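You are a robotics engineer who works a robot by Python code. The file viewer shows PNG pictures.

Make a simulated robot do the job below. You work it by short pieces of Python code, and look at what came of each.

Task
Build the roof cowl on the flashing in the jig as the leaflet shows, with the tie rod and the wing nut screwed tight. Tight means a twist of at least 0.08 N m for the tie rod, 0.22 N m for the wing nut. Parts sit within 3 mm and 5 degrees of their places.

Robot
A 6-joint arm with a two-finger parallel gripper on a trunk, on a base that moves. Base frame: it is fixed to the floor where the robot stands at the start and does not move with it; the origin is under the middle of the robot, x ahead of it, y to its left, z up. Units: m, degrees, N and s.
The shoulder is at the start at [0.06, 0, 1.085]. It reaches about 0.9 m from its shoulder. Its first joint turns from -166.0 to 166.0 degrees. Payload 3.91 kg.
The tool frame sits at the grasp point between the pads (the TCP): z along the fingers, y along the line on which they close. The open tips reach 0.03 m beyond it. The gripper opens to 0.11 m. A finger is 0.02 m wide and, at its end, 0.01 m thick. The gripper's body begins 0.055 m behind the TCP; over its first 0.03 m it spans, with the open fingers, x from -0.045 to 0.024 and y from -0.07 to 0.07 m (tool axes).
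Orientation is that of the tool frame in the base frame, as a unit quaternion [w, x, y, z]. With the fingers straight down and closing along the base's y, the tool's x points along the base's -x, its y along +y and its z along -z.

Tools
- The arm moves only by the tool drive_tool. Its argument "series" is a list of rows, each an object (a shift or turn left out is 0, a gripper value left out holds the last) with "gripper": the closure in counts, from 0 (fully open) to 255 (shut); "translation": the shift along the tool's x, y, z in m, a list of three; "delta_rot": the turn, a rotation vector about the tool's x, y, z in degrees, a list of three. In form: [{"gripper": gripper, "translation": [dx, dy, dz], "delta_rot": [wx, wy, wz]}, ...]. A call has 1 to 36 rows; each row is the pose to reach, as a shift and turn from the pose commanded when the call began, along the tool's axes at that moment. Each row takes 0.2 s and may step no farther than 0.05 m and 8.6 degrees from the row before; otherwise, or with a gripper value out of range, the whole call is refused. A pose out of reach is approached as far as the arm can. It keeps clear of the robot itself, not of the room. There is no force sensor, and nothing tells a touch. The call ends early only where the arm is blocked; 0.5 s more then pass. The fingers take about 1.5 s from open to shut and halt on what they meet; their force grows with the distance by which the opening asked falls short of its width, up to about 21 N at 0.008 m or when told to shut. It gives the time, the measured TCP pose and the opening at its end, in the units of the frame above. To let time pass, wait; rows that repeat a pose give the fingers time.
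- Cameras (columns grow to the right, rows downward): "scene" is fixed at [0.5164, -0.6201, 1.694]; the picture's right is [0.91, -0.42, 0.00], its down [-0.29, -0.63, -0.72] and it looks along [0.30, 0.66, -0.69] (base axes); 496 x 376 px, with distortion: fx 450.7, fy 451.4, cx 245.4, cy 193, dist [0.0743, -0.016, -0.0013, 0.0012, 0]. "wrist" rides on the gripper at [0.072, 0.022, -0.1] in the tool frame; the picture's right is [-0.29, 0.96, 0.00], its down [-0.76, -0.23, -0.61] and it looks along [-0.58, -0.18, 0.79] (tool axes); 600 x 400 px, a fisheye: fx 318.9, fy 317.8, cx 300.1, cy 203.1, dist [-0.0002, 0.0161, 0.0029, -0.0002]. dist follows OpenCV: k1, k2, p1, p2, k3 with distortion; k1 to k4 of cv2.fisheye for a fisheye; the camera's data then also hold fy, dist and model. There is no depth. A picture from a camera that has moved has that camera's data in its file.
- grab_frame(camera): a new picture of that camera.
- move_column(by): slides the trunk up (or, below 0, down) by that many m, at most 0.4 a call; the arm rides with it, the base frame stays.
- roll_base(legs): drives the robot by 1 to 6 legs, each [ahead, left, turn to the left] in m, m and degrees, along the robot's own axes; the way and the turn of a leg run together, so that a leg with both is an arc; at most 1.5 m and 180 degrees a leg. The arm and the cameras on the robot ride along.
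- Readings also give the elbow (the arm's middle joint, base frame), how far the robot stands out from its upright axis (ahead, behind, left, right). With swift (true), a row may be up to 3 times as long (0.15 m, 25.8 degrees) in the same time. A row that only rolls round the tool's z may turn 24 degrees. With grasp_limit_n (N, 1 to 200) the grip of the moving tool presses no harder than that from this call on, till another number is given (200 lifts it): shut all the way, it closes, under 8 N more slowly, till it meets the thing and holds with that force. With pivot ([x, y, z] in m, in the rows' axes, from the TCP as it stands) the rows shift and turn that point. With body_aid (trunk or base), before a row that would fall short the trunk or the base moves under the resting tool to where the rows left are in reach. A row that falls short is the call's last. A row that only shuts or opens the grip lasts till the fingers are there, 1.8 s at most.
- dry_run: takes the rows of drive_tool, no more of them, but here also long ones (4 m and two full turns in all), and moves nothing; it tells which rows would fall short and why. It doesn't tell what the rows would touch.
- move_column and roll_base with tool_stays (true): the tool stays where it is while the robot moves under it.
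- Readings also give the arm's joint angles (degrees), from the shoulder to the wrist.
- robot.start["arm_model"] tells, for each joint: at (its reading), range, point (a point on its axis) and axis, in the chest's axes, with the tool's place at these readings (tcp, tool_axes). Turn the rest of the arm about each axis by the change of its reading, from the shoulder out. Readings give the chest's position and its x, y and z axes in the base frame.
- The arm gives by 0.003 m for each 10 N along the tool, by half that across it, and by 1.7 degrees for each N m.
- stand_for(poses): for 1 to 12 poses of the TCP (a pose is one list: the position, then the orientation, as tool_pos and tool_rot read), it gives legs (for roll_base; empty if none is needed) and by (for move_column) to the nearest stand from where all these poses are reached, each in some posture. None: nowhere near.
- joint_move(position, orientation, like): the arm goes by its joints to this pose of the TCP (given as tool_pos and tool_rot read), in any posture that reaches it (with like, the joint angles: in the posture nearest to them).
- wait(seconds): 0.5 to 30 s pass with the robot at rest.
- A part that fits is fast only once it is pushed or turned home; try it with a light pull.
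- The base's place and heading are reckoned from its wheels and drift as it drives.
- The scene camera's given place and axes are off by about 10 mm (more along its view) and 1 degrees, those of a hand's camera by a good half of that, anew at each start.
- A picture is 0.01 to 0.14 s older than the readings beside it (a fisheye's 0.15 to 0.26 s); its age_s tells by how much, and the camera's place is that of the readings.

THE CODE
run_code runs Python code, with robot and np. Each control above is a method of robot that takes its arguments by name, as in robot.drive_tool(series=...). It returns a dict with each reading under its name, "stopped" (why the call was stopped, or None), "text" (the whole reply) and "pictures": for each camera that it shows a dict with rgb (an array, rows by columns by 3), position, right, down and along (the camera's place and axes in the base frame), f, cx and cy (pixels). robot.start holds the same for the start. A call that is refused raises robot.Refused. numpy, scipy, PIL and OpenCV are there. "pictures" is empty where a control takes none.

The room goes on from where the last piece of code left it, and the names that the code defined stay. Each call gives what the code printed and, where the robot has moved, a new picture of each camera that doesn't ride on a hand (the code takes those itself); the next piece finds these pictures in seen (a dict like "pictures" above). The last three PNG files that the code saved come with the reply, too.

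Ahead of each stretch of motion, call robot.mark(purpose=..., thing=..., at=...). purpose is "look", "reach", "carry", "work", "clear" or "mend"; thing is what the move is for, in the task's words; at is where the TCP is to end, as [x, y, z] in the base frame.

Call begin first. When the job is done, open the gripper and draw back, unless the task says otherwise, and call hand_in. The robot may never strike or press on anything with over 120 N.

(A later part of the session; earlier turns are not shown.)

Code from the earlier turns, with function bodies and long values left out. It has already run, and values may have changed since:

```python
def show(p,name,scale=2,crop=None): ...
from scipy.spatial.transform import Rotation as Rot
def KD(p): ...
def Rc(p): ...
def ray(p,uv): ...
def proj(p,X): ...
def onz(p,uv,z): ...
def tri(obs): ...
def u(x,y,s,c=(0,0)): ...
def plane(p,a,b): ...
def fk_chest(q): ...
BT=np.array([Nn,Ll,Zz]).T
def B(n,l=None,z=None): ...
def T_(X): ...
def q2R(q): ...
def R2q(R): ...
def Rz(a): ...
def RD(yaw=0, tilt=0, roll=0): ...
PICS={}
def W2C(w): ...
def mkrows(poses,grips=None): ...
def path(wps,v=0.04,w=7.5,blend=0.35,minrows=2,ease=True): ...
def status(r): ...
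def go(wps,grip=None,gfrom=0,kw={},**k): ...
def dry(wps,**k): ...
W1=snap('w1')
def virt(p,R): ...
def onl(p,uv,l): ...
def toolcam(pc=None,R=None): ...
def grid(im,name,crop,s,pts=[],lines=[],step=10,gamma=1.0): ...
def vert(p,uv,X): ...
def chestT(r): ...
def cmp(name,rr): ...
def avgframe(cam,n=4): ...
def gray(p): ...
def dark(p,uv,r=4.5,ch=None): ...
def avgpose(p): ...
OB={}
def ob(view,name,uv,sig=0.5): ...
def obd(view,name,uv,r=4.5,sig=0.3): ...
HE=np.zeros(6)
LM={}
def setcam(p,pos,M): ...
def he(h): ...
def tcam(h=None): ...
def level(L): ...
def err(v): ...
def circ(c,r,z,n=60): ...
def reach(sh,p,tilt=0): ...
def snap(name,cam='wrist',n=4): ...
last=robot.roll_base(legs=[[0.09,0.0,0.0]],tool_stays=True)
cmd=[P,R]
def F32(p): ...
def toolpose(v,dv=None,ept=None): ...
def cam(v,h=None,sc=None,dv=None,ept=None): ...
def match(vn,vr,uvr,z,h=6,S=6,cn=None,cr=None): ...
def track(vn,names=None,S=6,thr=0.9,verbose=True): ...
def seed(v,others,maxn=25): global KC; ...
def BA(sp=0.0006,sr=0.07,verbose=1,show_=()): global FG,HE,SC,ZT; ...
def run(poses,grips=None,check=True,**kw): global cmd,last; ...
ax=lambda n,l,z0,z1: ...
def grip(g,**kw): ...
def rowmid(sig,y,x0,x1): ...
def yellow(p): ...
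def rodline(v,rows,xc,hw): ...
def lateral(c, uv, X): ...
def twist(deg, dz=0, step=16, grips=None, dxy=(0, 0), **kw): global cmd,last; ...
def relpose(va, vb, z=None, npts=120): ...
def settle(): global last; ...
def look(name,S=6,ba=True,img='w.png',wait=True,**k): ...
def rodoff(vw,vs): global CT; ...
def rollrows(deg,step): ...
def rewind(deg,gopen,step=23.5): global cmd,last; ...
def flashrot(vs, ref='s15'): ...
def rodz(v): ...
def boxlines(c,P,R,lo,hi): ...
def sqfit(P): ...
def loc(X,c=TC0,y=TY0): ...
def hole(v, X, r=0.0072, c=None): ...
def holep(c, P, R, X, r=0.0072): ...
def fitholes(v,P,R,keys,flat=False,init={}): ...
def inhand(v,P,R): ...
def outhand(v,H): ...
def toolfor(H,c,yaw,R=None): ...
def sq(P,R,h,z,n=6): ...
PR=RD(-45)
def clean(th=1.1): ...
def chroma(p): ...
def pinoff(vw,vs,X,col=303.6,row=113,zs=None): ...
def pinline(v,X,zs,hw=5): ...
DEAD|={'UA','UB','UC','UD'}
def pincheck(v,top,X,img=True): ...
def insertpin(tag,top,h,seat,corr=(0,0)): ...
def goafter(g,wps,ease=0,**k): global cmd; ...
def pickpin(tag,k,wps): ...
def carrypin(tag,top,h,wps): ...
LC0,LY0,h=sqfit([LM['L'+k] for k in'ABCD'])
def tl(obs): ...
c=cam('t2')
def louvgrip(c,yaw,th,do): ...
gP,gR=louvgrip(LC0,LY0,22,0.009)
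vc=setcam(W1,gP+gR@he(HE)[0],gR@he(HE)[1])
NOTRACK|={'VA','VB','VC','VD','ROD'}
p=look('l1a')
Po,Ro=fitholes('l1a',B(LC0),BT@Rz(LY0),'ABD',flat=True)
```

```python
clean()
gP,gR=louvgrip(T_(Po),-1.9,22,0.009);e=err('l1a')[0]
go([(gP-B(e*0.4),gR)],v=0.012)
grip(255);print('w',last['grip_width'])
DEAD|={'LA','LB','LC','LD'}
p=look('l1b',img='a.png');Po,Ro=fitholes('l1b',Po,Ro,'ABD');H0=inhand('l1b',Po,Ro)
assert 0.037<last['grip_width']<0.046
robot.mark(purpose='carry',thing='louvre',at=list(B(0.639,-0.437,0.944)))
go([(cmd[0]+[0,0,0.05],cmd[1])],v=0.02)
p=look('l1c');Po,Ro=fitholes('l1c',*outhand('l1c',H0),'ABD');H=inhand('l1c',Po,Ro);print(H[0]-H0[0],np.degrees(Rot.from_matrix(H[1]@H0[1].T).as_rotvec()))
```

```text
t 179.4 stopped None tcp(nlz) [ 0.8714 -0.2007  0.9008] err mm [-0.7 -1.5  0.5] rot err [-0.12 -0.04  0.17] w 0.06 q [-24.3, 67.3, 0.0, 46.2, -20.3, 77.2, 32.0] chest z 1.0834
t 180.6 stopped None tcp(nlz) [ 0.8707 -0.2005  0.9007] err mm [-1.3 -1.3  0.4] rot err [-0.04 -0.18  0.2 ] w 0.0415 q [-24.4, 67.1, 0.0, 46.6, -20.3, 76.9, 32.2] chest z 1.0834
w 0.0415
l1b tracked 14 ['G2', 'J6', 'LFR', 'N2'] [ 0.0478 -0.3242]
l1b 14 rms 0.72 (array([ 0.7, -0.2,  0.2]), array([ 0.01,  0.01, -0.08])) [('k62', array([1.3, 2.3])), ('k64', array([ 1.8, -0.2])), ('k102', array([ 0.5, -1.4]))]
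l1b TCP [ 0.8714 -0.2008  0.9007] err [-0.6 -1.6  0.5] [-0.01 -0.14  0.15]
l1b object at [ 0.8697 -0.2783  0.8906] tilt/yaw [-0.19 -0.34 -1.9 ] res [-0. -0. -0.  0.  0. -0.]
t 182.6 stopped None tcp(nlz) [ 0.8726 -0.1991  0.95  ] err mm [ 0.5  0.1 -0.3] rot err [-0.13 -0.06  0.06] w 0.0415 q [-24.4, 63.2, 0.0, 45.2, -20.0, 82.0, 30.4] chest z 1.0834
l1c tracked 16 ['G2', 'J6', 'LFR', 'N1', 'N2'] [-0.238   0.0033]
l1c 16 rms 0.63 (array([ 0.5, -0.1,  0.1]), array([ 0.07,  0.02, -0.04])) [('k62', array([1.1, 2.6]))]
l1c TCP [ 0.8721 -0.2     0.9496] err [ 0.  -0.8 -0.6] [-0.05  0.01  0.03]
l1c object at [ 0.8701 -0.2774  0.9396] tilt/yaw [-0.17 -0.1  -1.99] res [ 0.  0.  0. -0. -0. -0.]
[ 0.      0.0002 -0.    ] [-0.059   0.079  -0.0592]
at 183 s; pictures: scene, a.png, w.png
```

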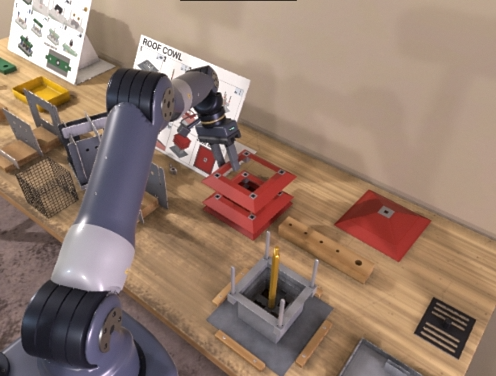

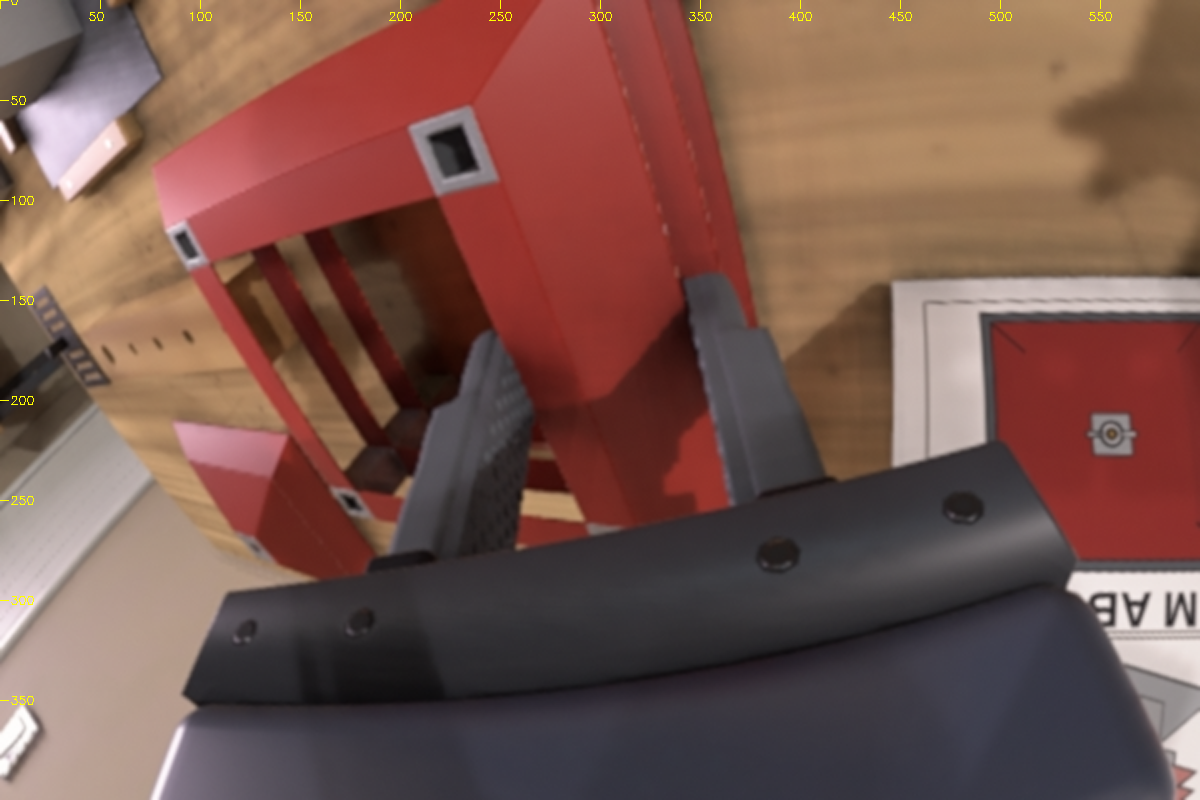

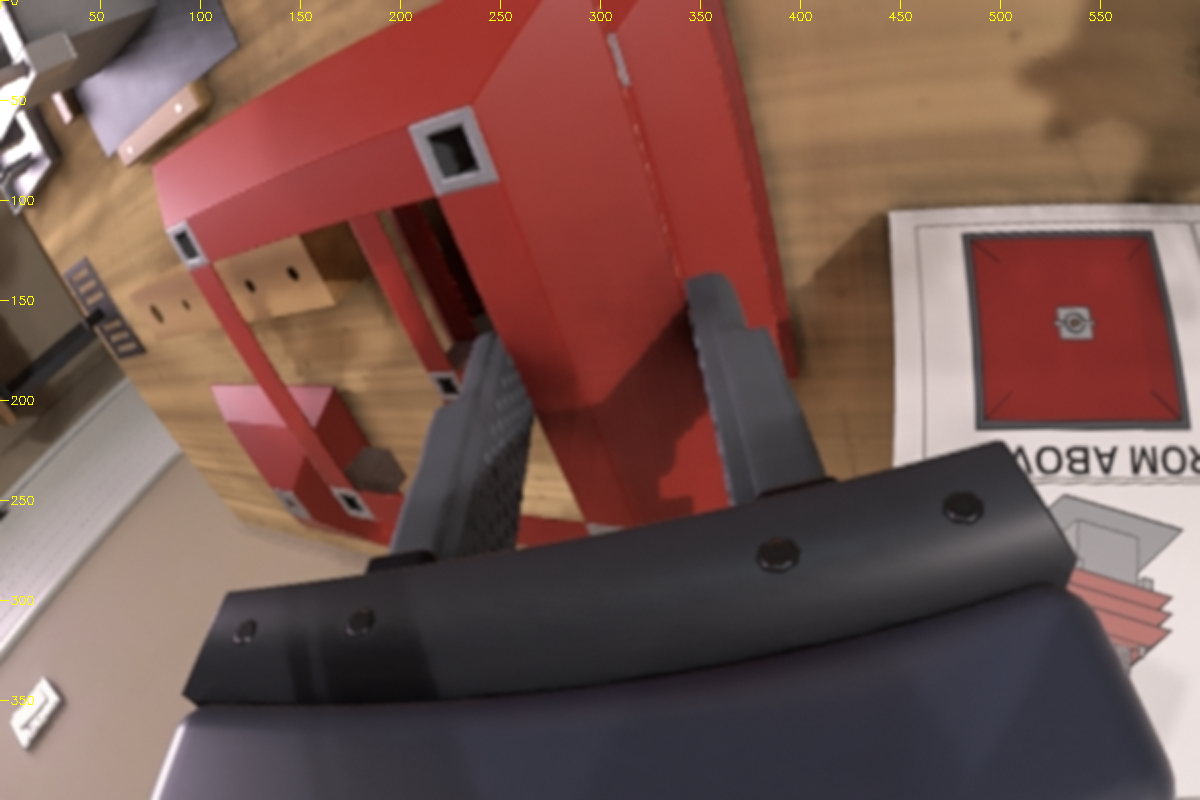

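```python
clean()
UC0,UY0,_=sqfit([LM['U'+k] for k in 'ABCD']);print(UC0,UY0)
EB=np.array([-0.0004,-0.0013,0.0003])
def carrylouv(tag,H,ztop=1.025):
    c=UC0[:2]-EB[:2]
    wps=[toolfor(H,(c[0]+0.19,c[1]+0.195,1.045),UY0),toolfor(H,(c[0]+0.115,c[1]+0.12,1.082),UY0),toolfor(H,(c[0],c[1],1.082),UY0),toolfor(H,(c[0],c[1],ztop),UY0)]
    ps=path(wps,v=0.032,blend=0.35)
    for P,R in ps:
        o=T_(P+R@H[0])-[UC0[0],UC0[1],0];m=np.abs(o[:2]).max()
        assert not(0.03<m<0.105 and o[2]<1.072) and not(0.003<m<0.158 and o[2]<1.028),o
    run(ps)
    return louvcheck(tag+'d',H)
def louvcheck(v,H,keys='ABD'):
    p=look(v,img=None);snap('s'+v,'scene');Po,Ro=fitholes(v,*outhand(v,H),keys)
    rv=np.degrees(Rot.from_matrix(BT.T@Ro).as_rotvec());d=T_(Po)-UC0
    Ps,Rs=fitholes('s'+v,Po,Ro,'ABCD',flat=True);ds=T_(Ps)-UC0;ys=np.degrees(Rot.from_matrix(BT.T@Rs).as_rotvec())[2]
    print('OFFSET wrist mm',(d*1e3).round(2),'yaw',round(rv[2]-UY0,2),'| scene',(ds*1e3).round(2),round(ys-UY0,2))
    grid(p,'w.png',(0,0,600,400),2,proj(cam(v),[B(LM[k]) for k in('VA','VB','VC','VD','ROD')]),step=50)
    grid(PICS['s'+v],'b.png',(195,190,355,345),7,proj(cam('s'+v),[B(LM[k]) for k in('VA','VB','VC','VD','ROD')]))
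    return d,rv,ds,Po,Ro
d,rv,ds,Po,Ro=carrylouv('l1',H)
```

```text
[ 0.6378 -0.5135  0.9103] -0.7781575364890783
t 186.6 stopped None tcp(nlz) [ 0.6384 -0.4377  1.036 ] err mm [-0.1 -2.8  0.7] rot err [ 0.14  0.18 -0.06] w 0.0415 q [-2.9, 16.5, 0.0, 108.2, -25.5, 59.4, 17.2] chest z 1.0846
l1d tracked 13 ['J3'] [-0.1859  0.1642]
l1d 13 rms 0.33 (array([ 0. , -0.1, -0.3]), array([ 0.01, -0.02, -0.02])) []
l1d TCP [ 0.6386 -0.4366  1.0357] err [ 0.1 -1.7  0.4] [ 0.08  0.12 -0.13]
l1d object at [ 0.6382 -0.5142  1.0251] tilt/yaw [ 0.02  0.15 -0.87] res [ 0.  0.  0. -0. -0. -0.]
sl1d object at [ 0.6383 -0.5139  1.0251] tilt/yaw [ 0.03  0.15 -0.7 ] res [-0.21 -0.12 -0.02  0.28  0.2   0.11  0.05 -0.24]
OFFSET wrist mm [  0.45  -0.68 114.72] yaw -0.09 | scene [  0.56  -0.41 114.77] 0.08
at 187 s; pictures: scene, w.png, b.png
```

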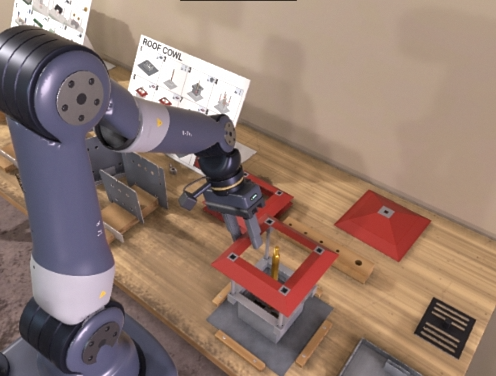

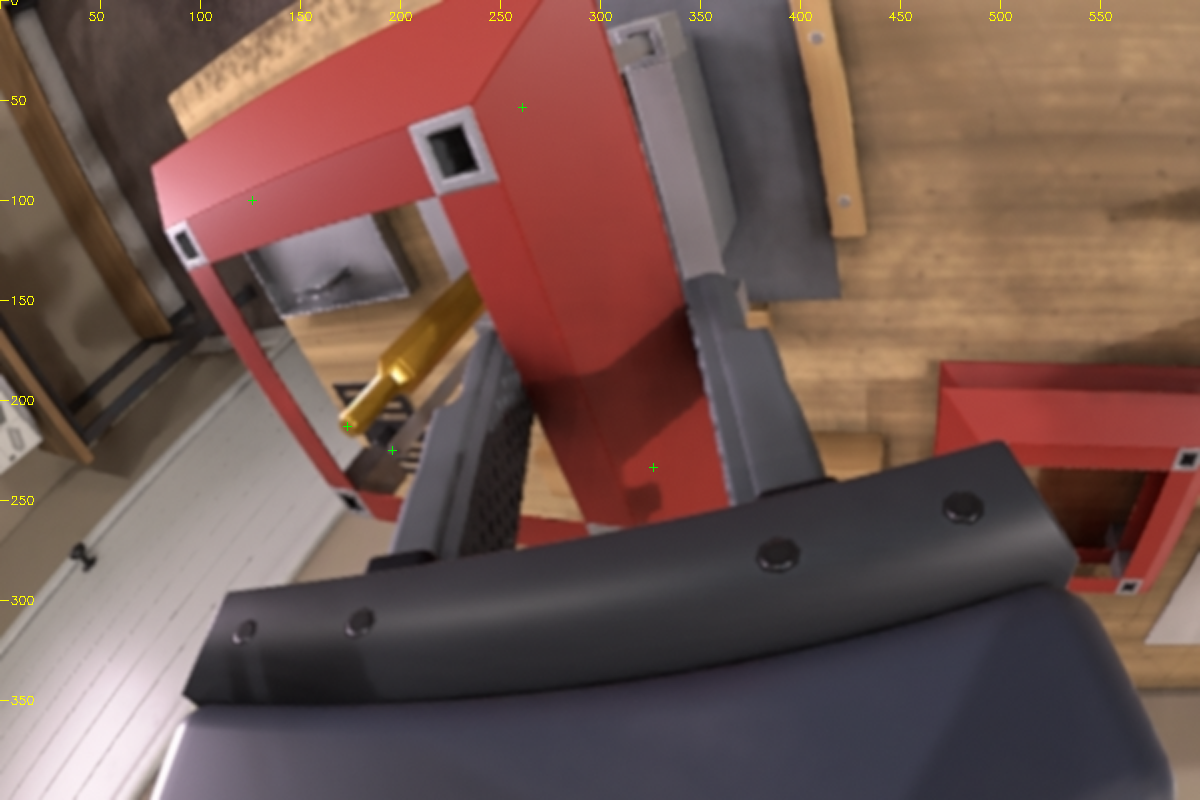

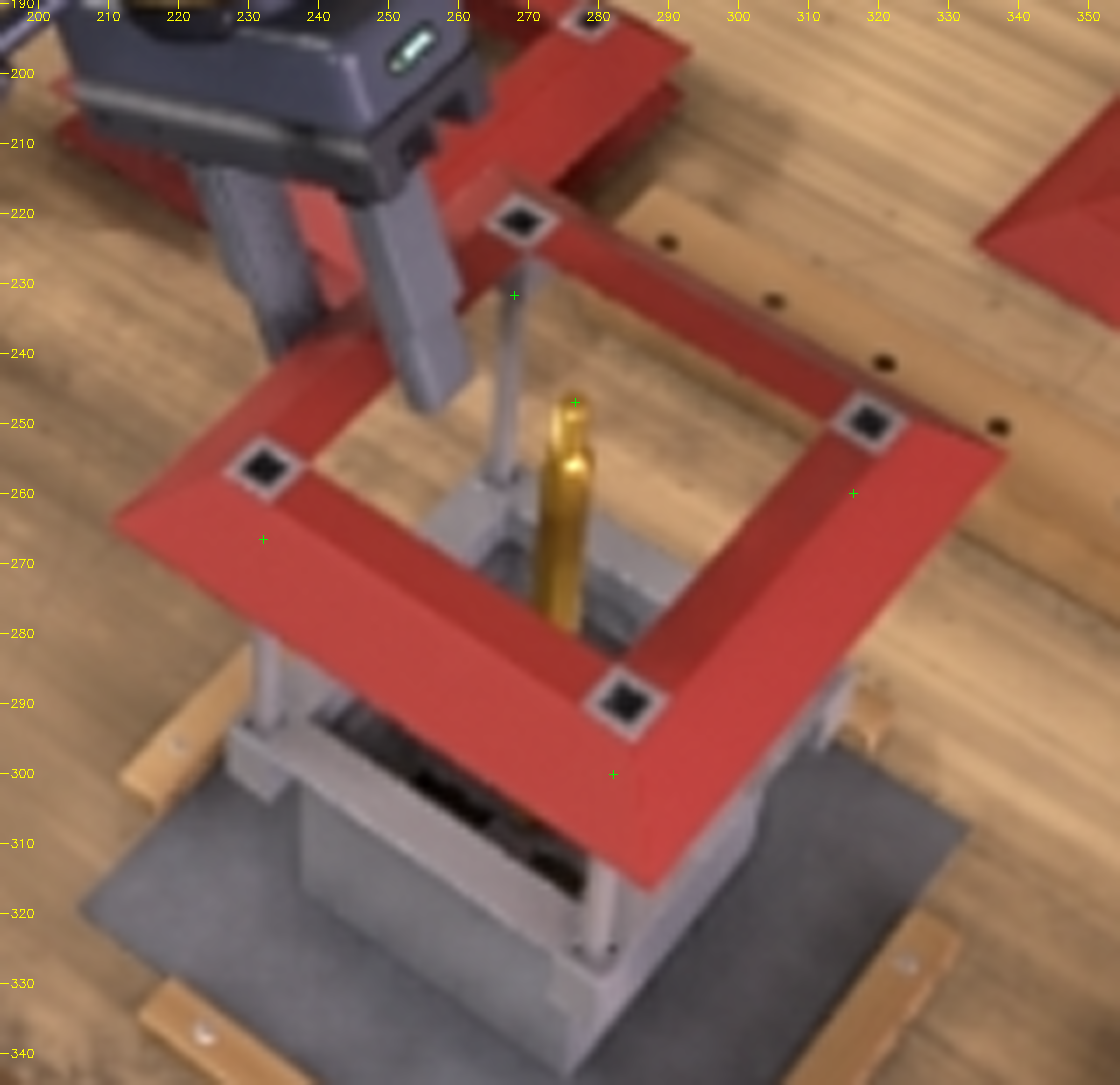

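```python
clean()
P0=cmd[0]+B(-0.0003,0.0002,0)
run([(P0+[0,0,-z],cmd[1]) for z in(0.0015,0.004,0.007,0.010,0.013,0.016)])
d,rv,ds,Po,Ro=louvcheck('l1e',H);H1=inhand('l1e',Po,Ro);print(H1[0]-H[0],np.degrees(Rot.from_matrix(H1[1]@H[1].T).as_rotvec()))
```

```text
t 189.4 stopped None tcp(nlz) [ 0.6377 -0.4343  1.0197] err mm [-0.5  0.4  0.4] rot err [ 0.17  0.29 -0.08] w 0.0415 q [-3.2, 18.4, 0.0, 109.4, -26.3, 56.8, 19.0] chest z 1.0846
l1e tracked 16 ['J3'] [-0.2959 -0.0623]
l1e 16 rms 0.4 (array([ 0.3,  0.1, -0.2]), array([-0.  , -0.06, -0.03])) [('k121', array([-1.5, -0.3]))]
l1e TCP [ 0.638  -0.4352  1.0195] err [-0.2 -0.5  0.2] [ 0.07  0.12 -0.12]
l1e object at [ 0.6376 -0.5127  1.0091] tilt/yaw [ 0.05  0.14 -0.86] res [-0. -0. -0.  0.  0.  0.]
sl1e object at [ 0.6376 -0.5126  1.009 ] tilt/yaw [ 0.05  0.14 -0.77] res [-0.1  -0.05 -0.05  0.11  0.07  0.06  0.1  -0.12]
OFFSET wrist mm [-0.12  0.84 98.71] yaw -0.08 | scene [-0.12  0.92 98.69] 0.01
[-0.0001 -0.0002  0.0001] [ 0.0213  0.0033 -0.0419]
at 190 s; pictures: scene, w.png, b.png
```

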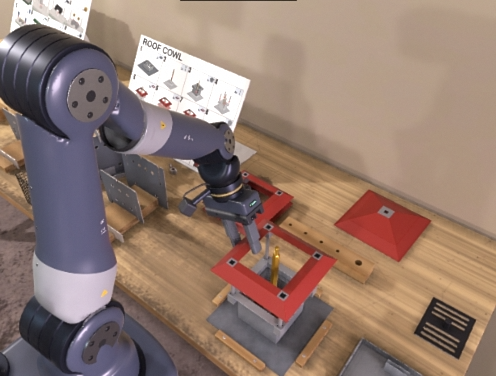

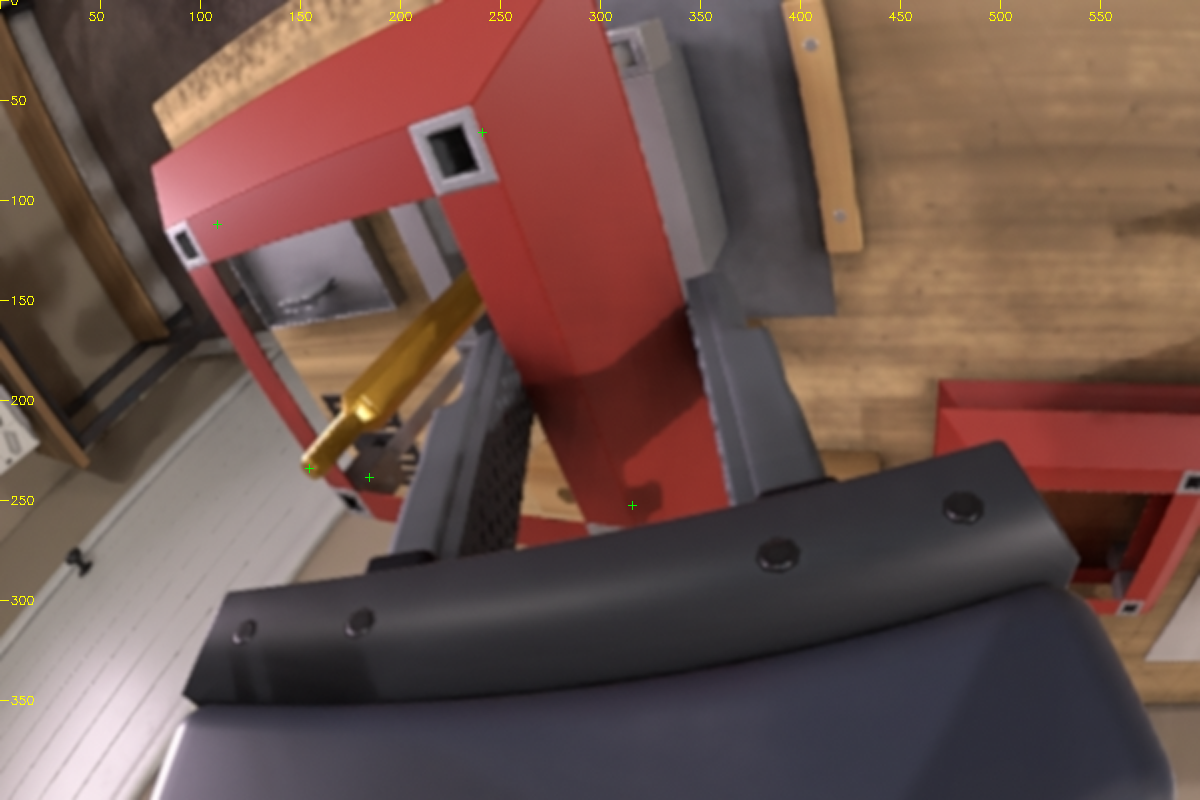

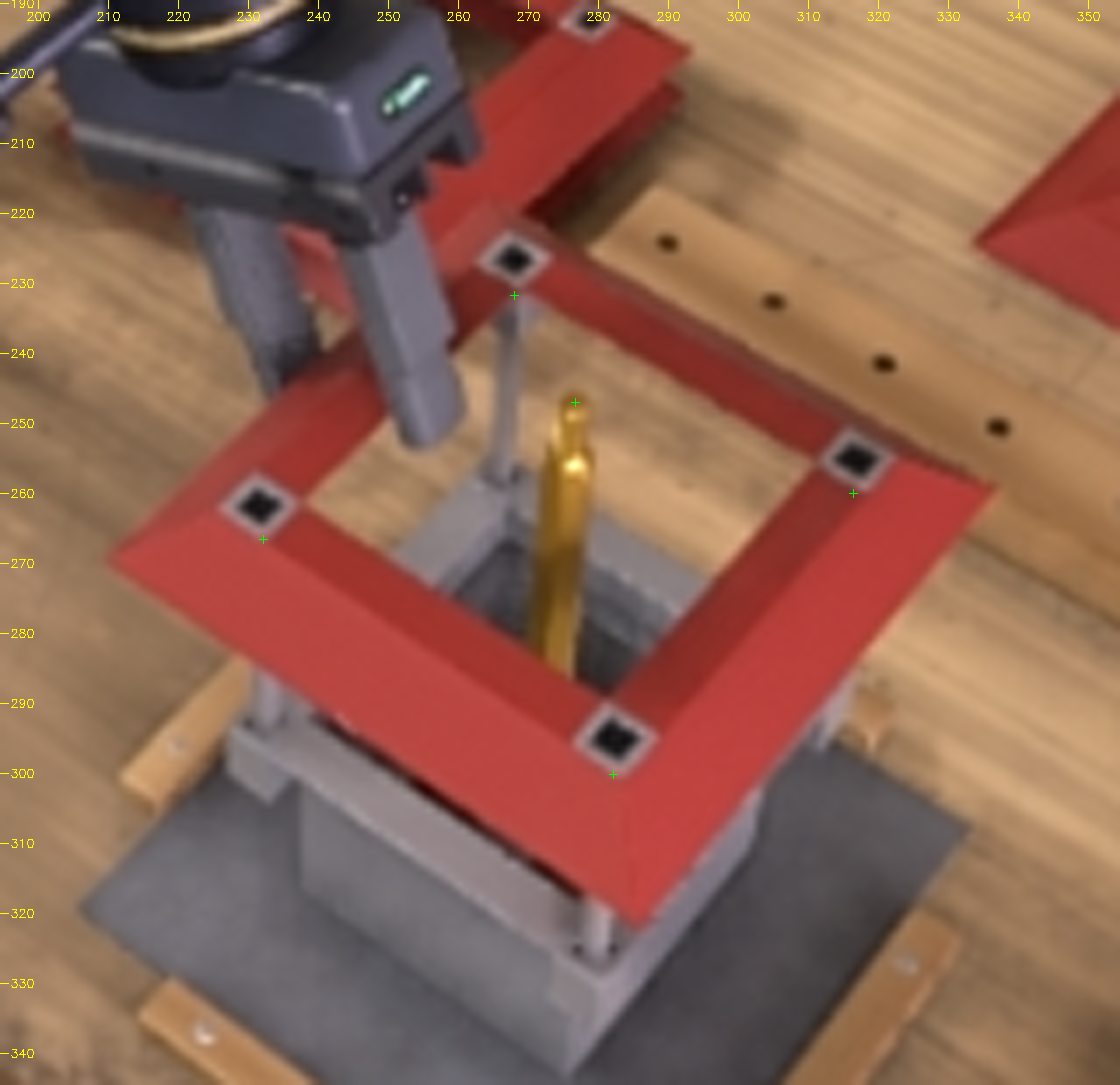

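```python
def louvlines(P,R): return [sq(P,R,0.088,-0.018,10),sq(P,R,0.0495,0,10)]
def seatlouv(tag,H,Po,zseat,d):
    P0=cmd[0]+B(-d[0]*0.6,-d[1]*0.6,0);dz=zseat-0.0015-Po[2]
    go([(P0+[0,0,-0.004],cmd[1]),(P0+[0,0,dz],cmd[1])],v=0.008)
    v=tag+'f';p=look(v,img=None);snap('s'+v,'scene');P,R=outhand(v,H);print('louvre top by hand',T_(P),'seat',zseat)
    Pn,Rn=B(UC0[0],UC0[1],zseat),BT@Rz(UY0)
    grid(p,'w.png',(0,0,600,400),2,[],[proj(cam(v),x) for x in louvlines(Pn,Rn)],step=50)
    grid(PICS['s'+v],'b.png',(195,200,355,355),7,[],[proj(cam('s'+v),x) for x in louvlines(Pn,Rn)])
seatlouv('l1',H,Po,0.9345,d)
```

```text
t 192.7 stopped None tcp(nlz) [ 0.6374 -0.4359  0.9444] err mm [-0.8 -0.7  1.2] rot err [-0.24  0.05 -0.03] w 0.0415 q [-3.4, 29.0, 0.0, 113.1, -32.6, 44.4, 28.6] chest z 1.0847
l1f tracked 18 ['J3'] [-0.7633  0.3273]
l1f 18 rms 0.48 (array([ 0.4,  0.2, -0.4]), array([ 0.08,  0.01, -0.06])) [('k111', array([ 1.7, -1.6]))]
l1f TCP [ 0.638  -0.4358  0.9441] err [-0.2 -0.6  0.9] [-0.23 -0.   -0.09]
louvre top by hand [ 0.6376 -0.5132  0.9341] seat 0.9345
at 193 s; pictures: scene, w.png, b.png
```

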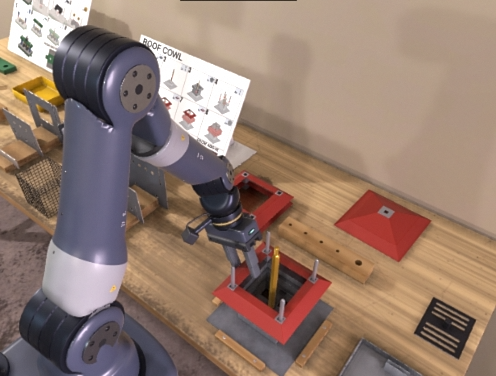

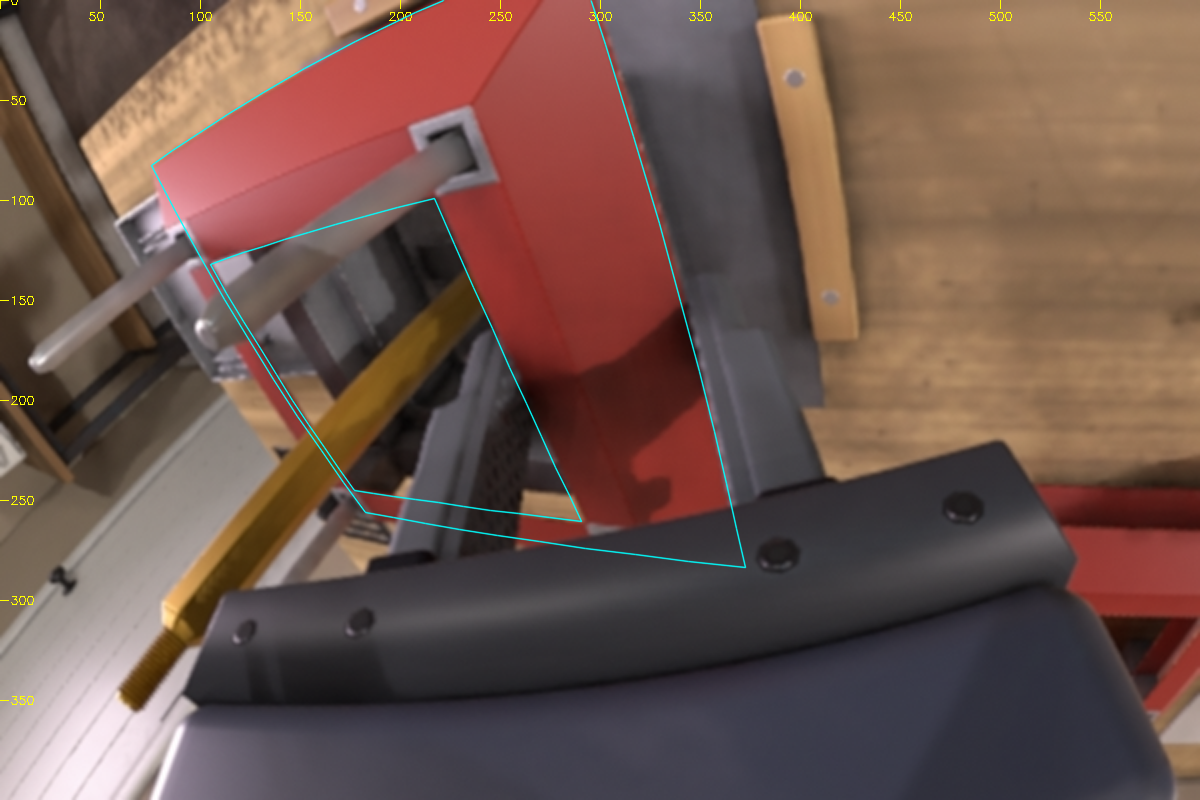

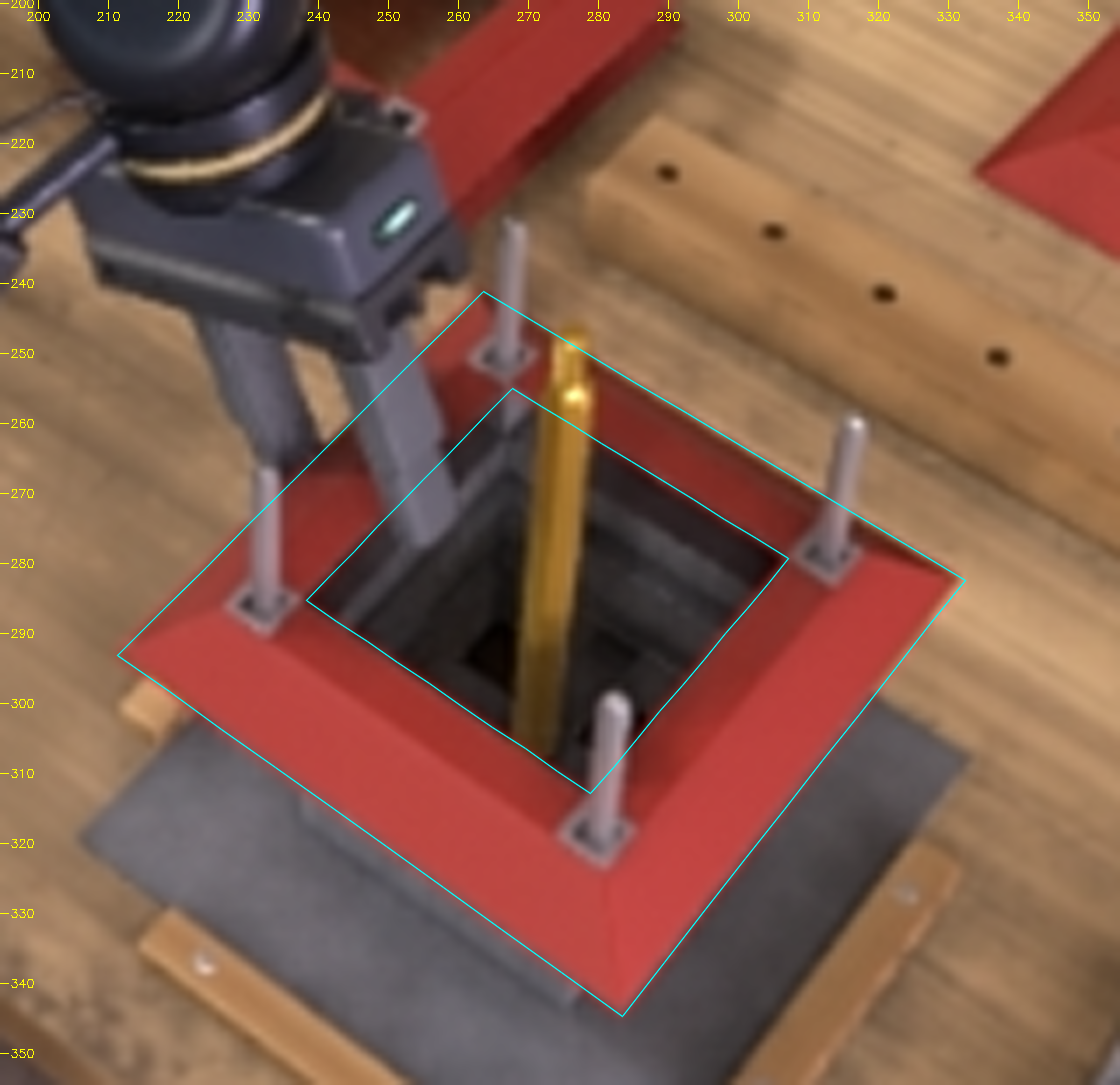

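```python
clean()
def picklouv(tag,c,th,do,w=0.06,eb=np.array([0.0003,-0.0003,-0.0003])):
    gP,gR=louvgrip(c,-1.9,th,do);gP=gP-B(eb)
    robot.mark(purpose='reach',thing='louvre',at=list(gP))
    goafter(W2C(w),[(cmd[0]-cmd[1][:,2]*0.092,cmd[1]),(B(0.80,-0.26,0.99),gR),(gP-gR[:,2]*0.055,gR),(gP-gR[:,2]*0.012,gR)],v=0.035)
    p=look(tag+'a');Po,Ro=fitholes(tag+'a',B(c),BT@Rz(-1.9),'ABD',flat=True)
    return Po,Ro
Po,Ro=picklouv('l2',LC0-[0,0,0.024],22,0.009)
e=err('l2a')[0];gP,gR=louvgrip(T_(Po),-1.9,22,0.009)
go([(gP-B(e*0.5),gR)],v=0.008)
grip(255)
p=look('l2b',img='a.png');Po,Ro=fitholes('l2b',Po,Ro,'ABD');H0=inhand('l2b',Po,Ro)
assert 0.037<last['grip_width']<0.046
robot.mark(purpose='carry',thing='louvre',at=list(B(0.639,-0.437,0.968)))
def carrylouv(tag,H,ztop=1.025):
    c=UC0[:2]-EB[:2]
    wps=[(cmd[0]+[0,0,0.07],cmd[1]),toolfor(H,(c[0]+0.195,c[1]+0.2,1.045),UY0),toolfor(H,(c[0]+0.115,c[1]+0.12,1.082),UY0),toolfor(H,(c[0],c[1],1.082),UY0),toolfor(H,(c[0],c[1],ztop),UY0)]
    ps=path(wps,v=0.032,blend=0.35)
    for P,R in ps:
        o=T_(P+R@H[0])-[UC0[0],UC0[1],0];m=np.abs(o[:2]).max()
        assert not(0.03<m<0.105 and o[2]<1.072) and not(0.003<m<0.158 and o[2]<1.028) and not(0.003<m<0.185 and o[2]<1.0),o
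    run(ps)
    return louvcheck(tag+'d',H)
d,rv,ds,Po,Ro=carrylouv('l2',H0);H=inhand('l2d',Po,Ro)
```

```text
t 197.3 stopped None tcp(nlz) [ 0.8719 -0.194   0.8867] err mm [-0.3  0.3 -0.4] rot err [-0.18  0.18  0.02] w 0.0596 q [-24.9, 69.0, 0.0, 45.1, -20.3, 76.9, 32.9] chest z 1.0843
l2a tracked 19 ['G2', 'J6', 'LFR', 'N1', 'N2'] [-0.1964 -0.3025]
l2a 19 rms 0.68 (array([ 0.6, -0. ,  0.5]), array([ 0.13,  0.05, -0.03])) [('k62', array([0.9, 2.5])), ('k102', array([ 0.5, -1.5]))]
l2a TCP [ 0.8723 -0.1944  0.8867] err [ 0.1 -0.  -0.4] [-0.08  0.15  0.03]
l2a object at [ 0.8697 -0.276   0.8668] tilt/yaw [ 0.    0.   -1.82] res [ 0.08  0.02 -0.   -0.03 -0.08  0.04]
t 199.7 stopped None tcp(nlz) [ 0.8721 -0.2013  0.8772] err mm [-0.1 -1.6  1.3] rot err [-0.2   0.1   0.15] w 0.0596 q [-24.2, 69.7, 0.0, 45.8, -20.5, 75.4, 32.7] chest z 1.0843
t 200.8 stopped None tcp(nlz) [ 0.8741 -0.2017  0.8755] err mm [ 1.8 -1.9 -0.4] rot err [0.01 0.04 0.16] w 0.0417 q [-24.1, 69.6, 0.0, 46.0, -20.4, 75.0, 32.7] chest z 1.0843
l2b tracked 17 ['G2', 'J6', 'LFR', 'N1', 'N2'] [-0.5727  0.2451]
l2b 17 rms 0.71 (array([ 0.3, -0.2,  0.4]), array([0.23, 0.09, 0.  ])) [('G2', array([1.4, 0.1])), ('k6', array([ 1.7, -0.8])), ('k62', array([0.9, 2.5]))]
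l2b TCP [ 0.8735 -0.2027  0.8763] err [ 1.3 -3.   0.3] [0.31 0.05 0.09]
l2b object at [ 0.8696 -0.2794  0.867 ] tilt/yaw [ 0.11  0.16 -1.88] res [ 0. -0. -0. -0.  0.  0.]
t 206.2 stopped None tcp(nlz) [ 0.6403 -0.4357  1.0363] err mm [-0.2 -0.2  2.1] rot err [ 0.04 -0.17  0.11] w 0.0417 q [-2.9, 16.6, 0.0, 108.0, -25.5, 59.1, 17.1] chest z 1.0845
l2d tracked 13 ['J3'] [-0.5438  0.2636]
l2d 13 rms 0.45 (array([ 0. ,  0.5, -0.2]), array([ 0.05, -0.02, -0.03])) []
l2d TCP [ 0.6408 -0.4365  1.0362] err [ 0.2 -1.   2. ] [ 0.12 -0.18  0.09]
l2d object at [ 0.6387 -0.5136  1.0266] tilt/yaw [-0.02 -0.12 -0.68] res [ 0.  0.  0. -0. -0. -0.]
sl2d object at [ 0.6388 -0.5134  1.0267] tilt/yaw [-0.01 -0.12 -0.59] res [-0.12 -0.21 -0.12  0.25  0.19  0.13  0.07 -0.14]
OFFSET wrist mm [  0.9   -0.15 116.28] yaw 0.1 | scene [  1.03   0.07 116.32] 0.19
at 207 s; pictures: scene, a.png, w.png, b.png
```

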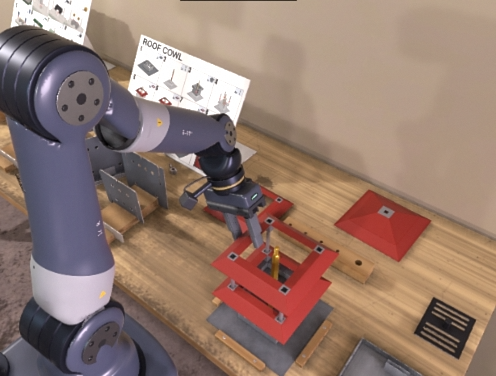

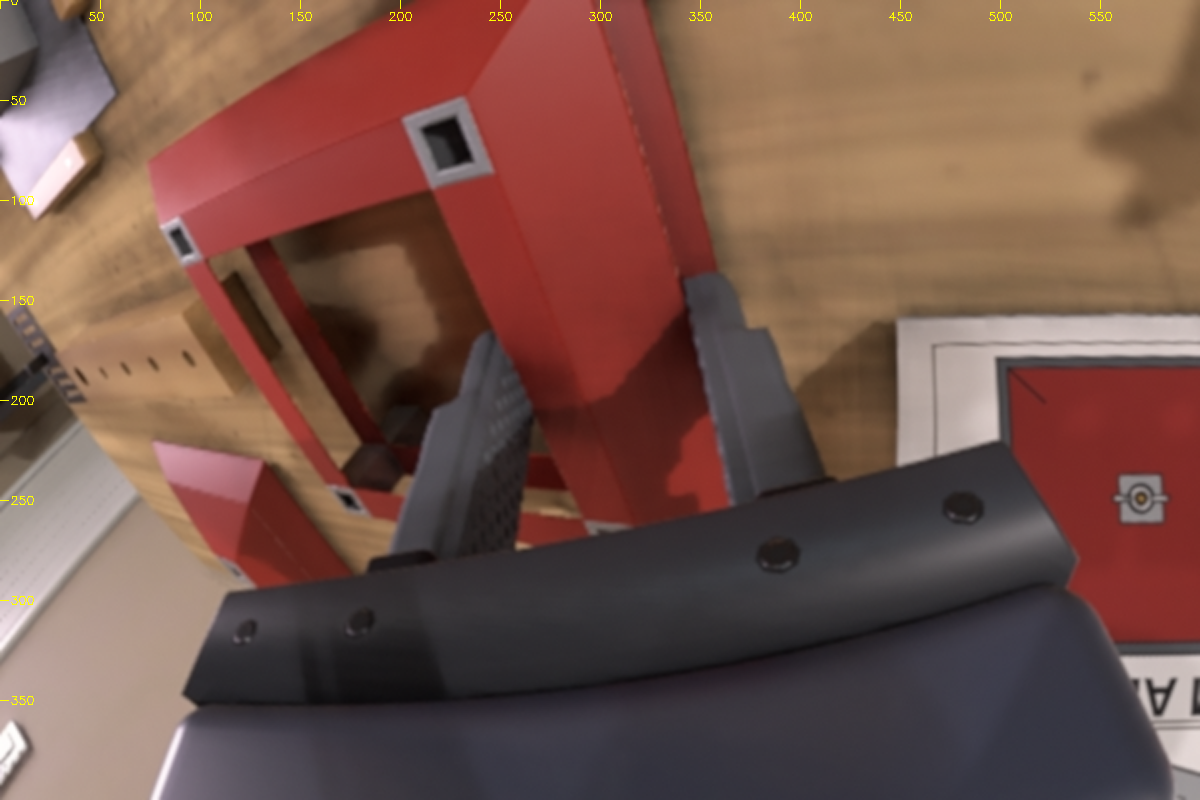

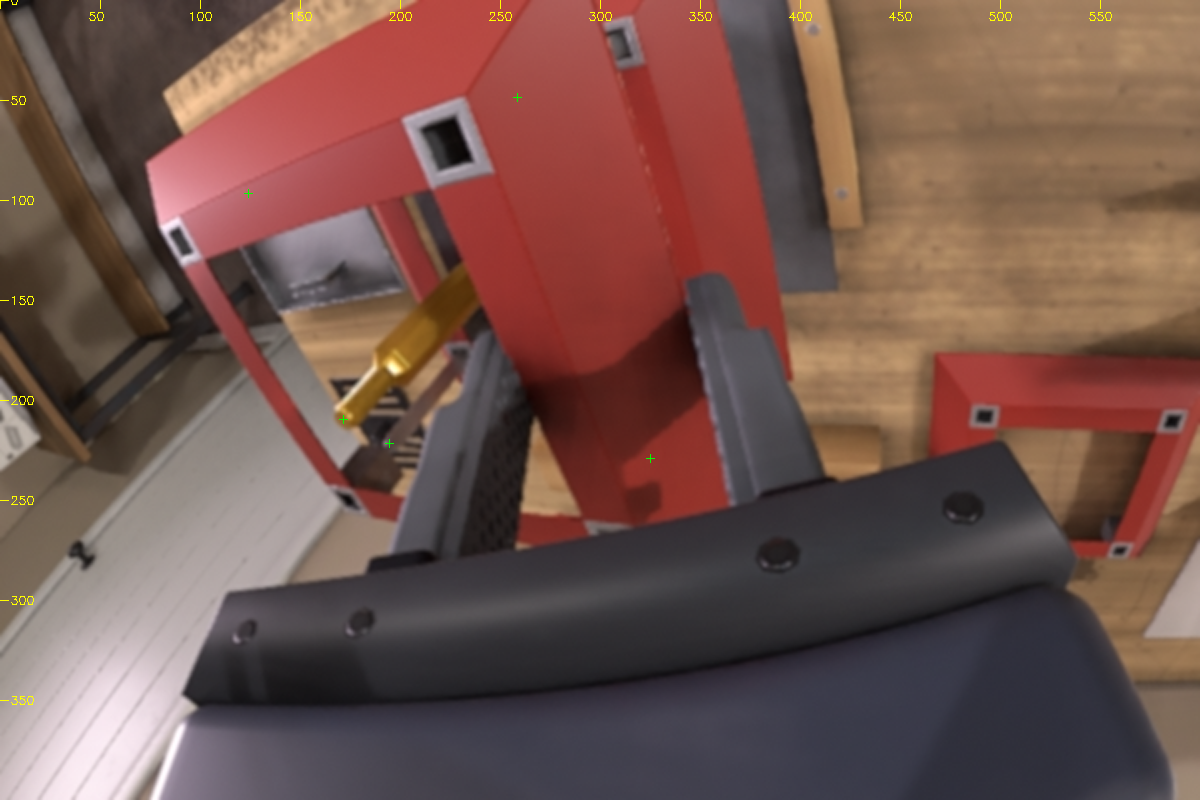

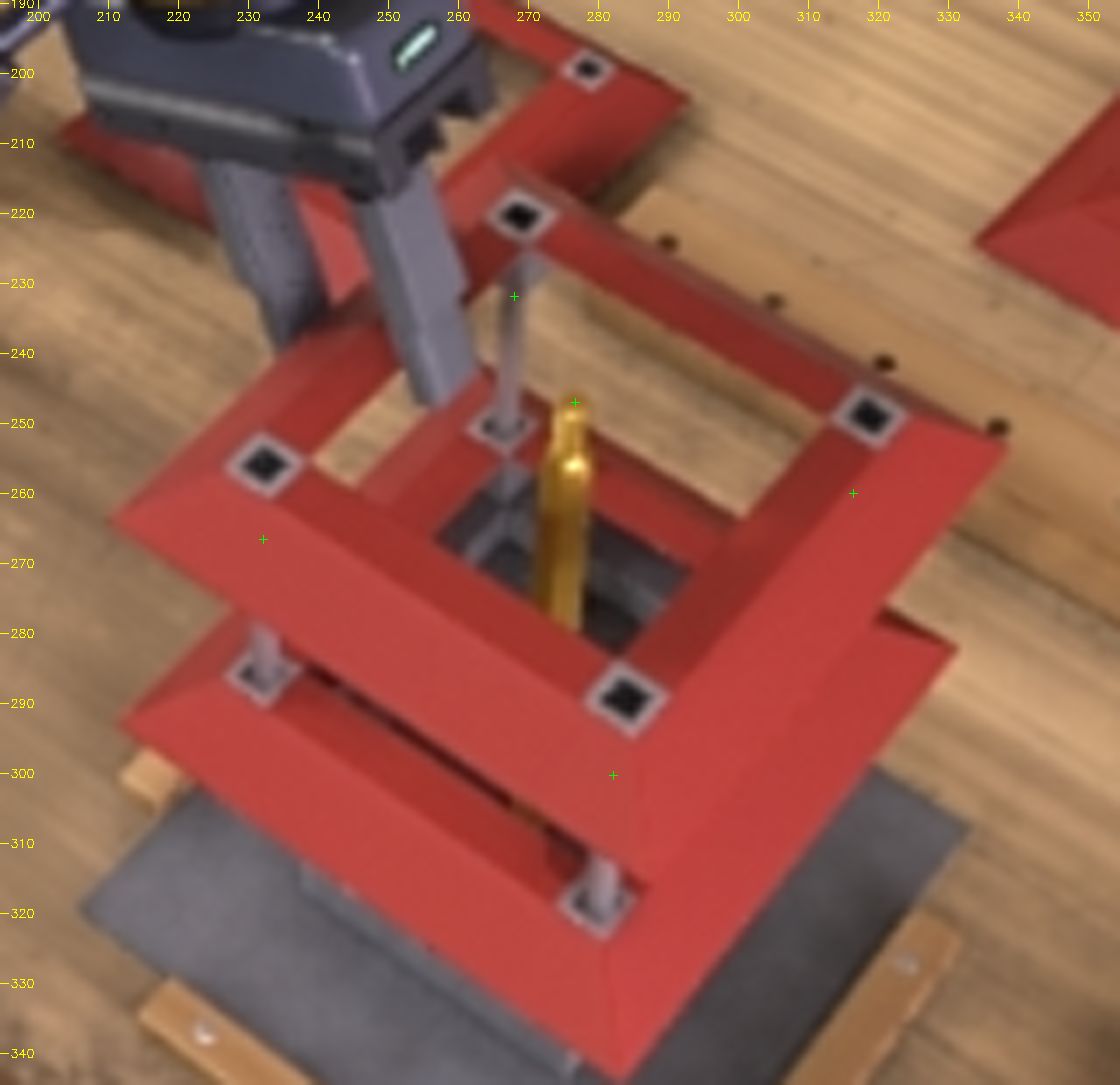

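```python
clean()
def threadlouv(tag,H,d,zseat):
    P0=cmd[0]+B(-d[0]*0.7,-d[1]*0.7-0.0002,0);D=d[2]-0.099
    run([(P0+[0,0,-D*f],cmd[1]) for f in(0.08,0.25,0.45,0.65,0.85,1)])
    d,rv,ds,Po,Ro=louvcheck(tag+'e',H);H1=inhand(tag+'e',Po,Ro);dr=np.degrees(Rot.from_matrix(H1[1]@H[1].T).as_rotvec());print(H1[0]-H[0],dr)
    assert np.abs(dr).max()<0.6 and d[2]<0.102 and np.abs(rv[:2]).max()<0.8
    seatlouv(tag,H1,Po,zseat,d)
threadlouv('l2',H,d,0.9585)
```

```text
t 208.1 stopped None tcp(nlz) [ 0.6408 -0.4367  1.0184] err mm [ 0.9 -1.1  1.5] rot err [ 0.04 -0.17  0.11] w 0.0417 q [-3.1, 18.6, 0.0, 109.3, -26.4, 56.1, 19.0] chest z 1.0845
l2e tracked 13 ['J3'] [-0.5996  0.2797]
l2e 13 rms 0.41 (array([-0. ,  0.8, -0.1]), array([ 0.03,  0.01, -0.01])) []
l2e TCP [ 0.6404 -0.4358  1.018 ] err [ 0.4 -0.3  1.1] [ 0.11 -0.16  0.1 ]
l2e object at [ 0.6383 -0.513   1.0086] tilt/yaw [-0.04 -0.13 -0.65] res [ 0.  0.  0. -0. -0. -0.]
sl2e object at [ 0.6384 -0.5127  1.0086] tilt/yaw [-0.03 -0.13 -0.64] res [-0.15 -0.12 -0.04  0.14  0.03  0.13  0.17 -0.13]
OFFSET wrist mm [ 0.55  0.52 98.29] yaw 0.13 | scene [ 0.69  0.82 98.29] 0.14
[-0.     -0.     -0.0002] [ 0.0134 -0.028  -0.0039]
t 210.6 stopped None tcp(nlz) [ 0.6387 -0.4373  0.9676] err mm [-0.9 -1.4  2.3] rot err [-0.18 -0.12  0.1 ] w 0.0417 q [-3.0, 25.5, 0.0, 112.2, -30.4, 47.6, 25.1] chest z 1.0848
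l2f tracked 12 ['J3'] [0.0764 0.1015]
l2f 12 rms 0.26 (array([0. , 0.2, 0.2]), array([-0.01,  0.  , -0.03])) []
l2f TCP [ 0.6392 -0.4374  0.9674] err [-0.4 -1.6  2.1] [-0.2  -0.1   0.09]
louvre top by hand [ 0.6371 -0.5146  0.9584] seat 0.9585
at 211 s; pictures: scene, w.png, b.png
```

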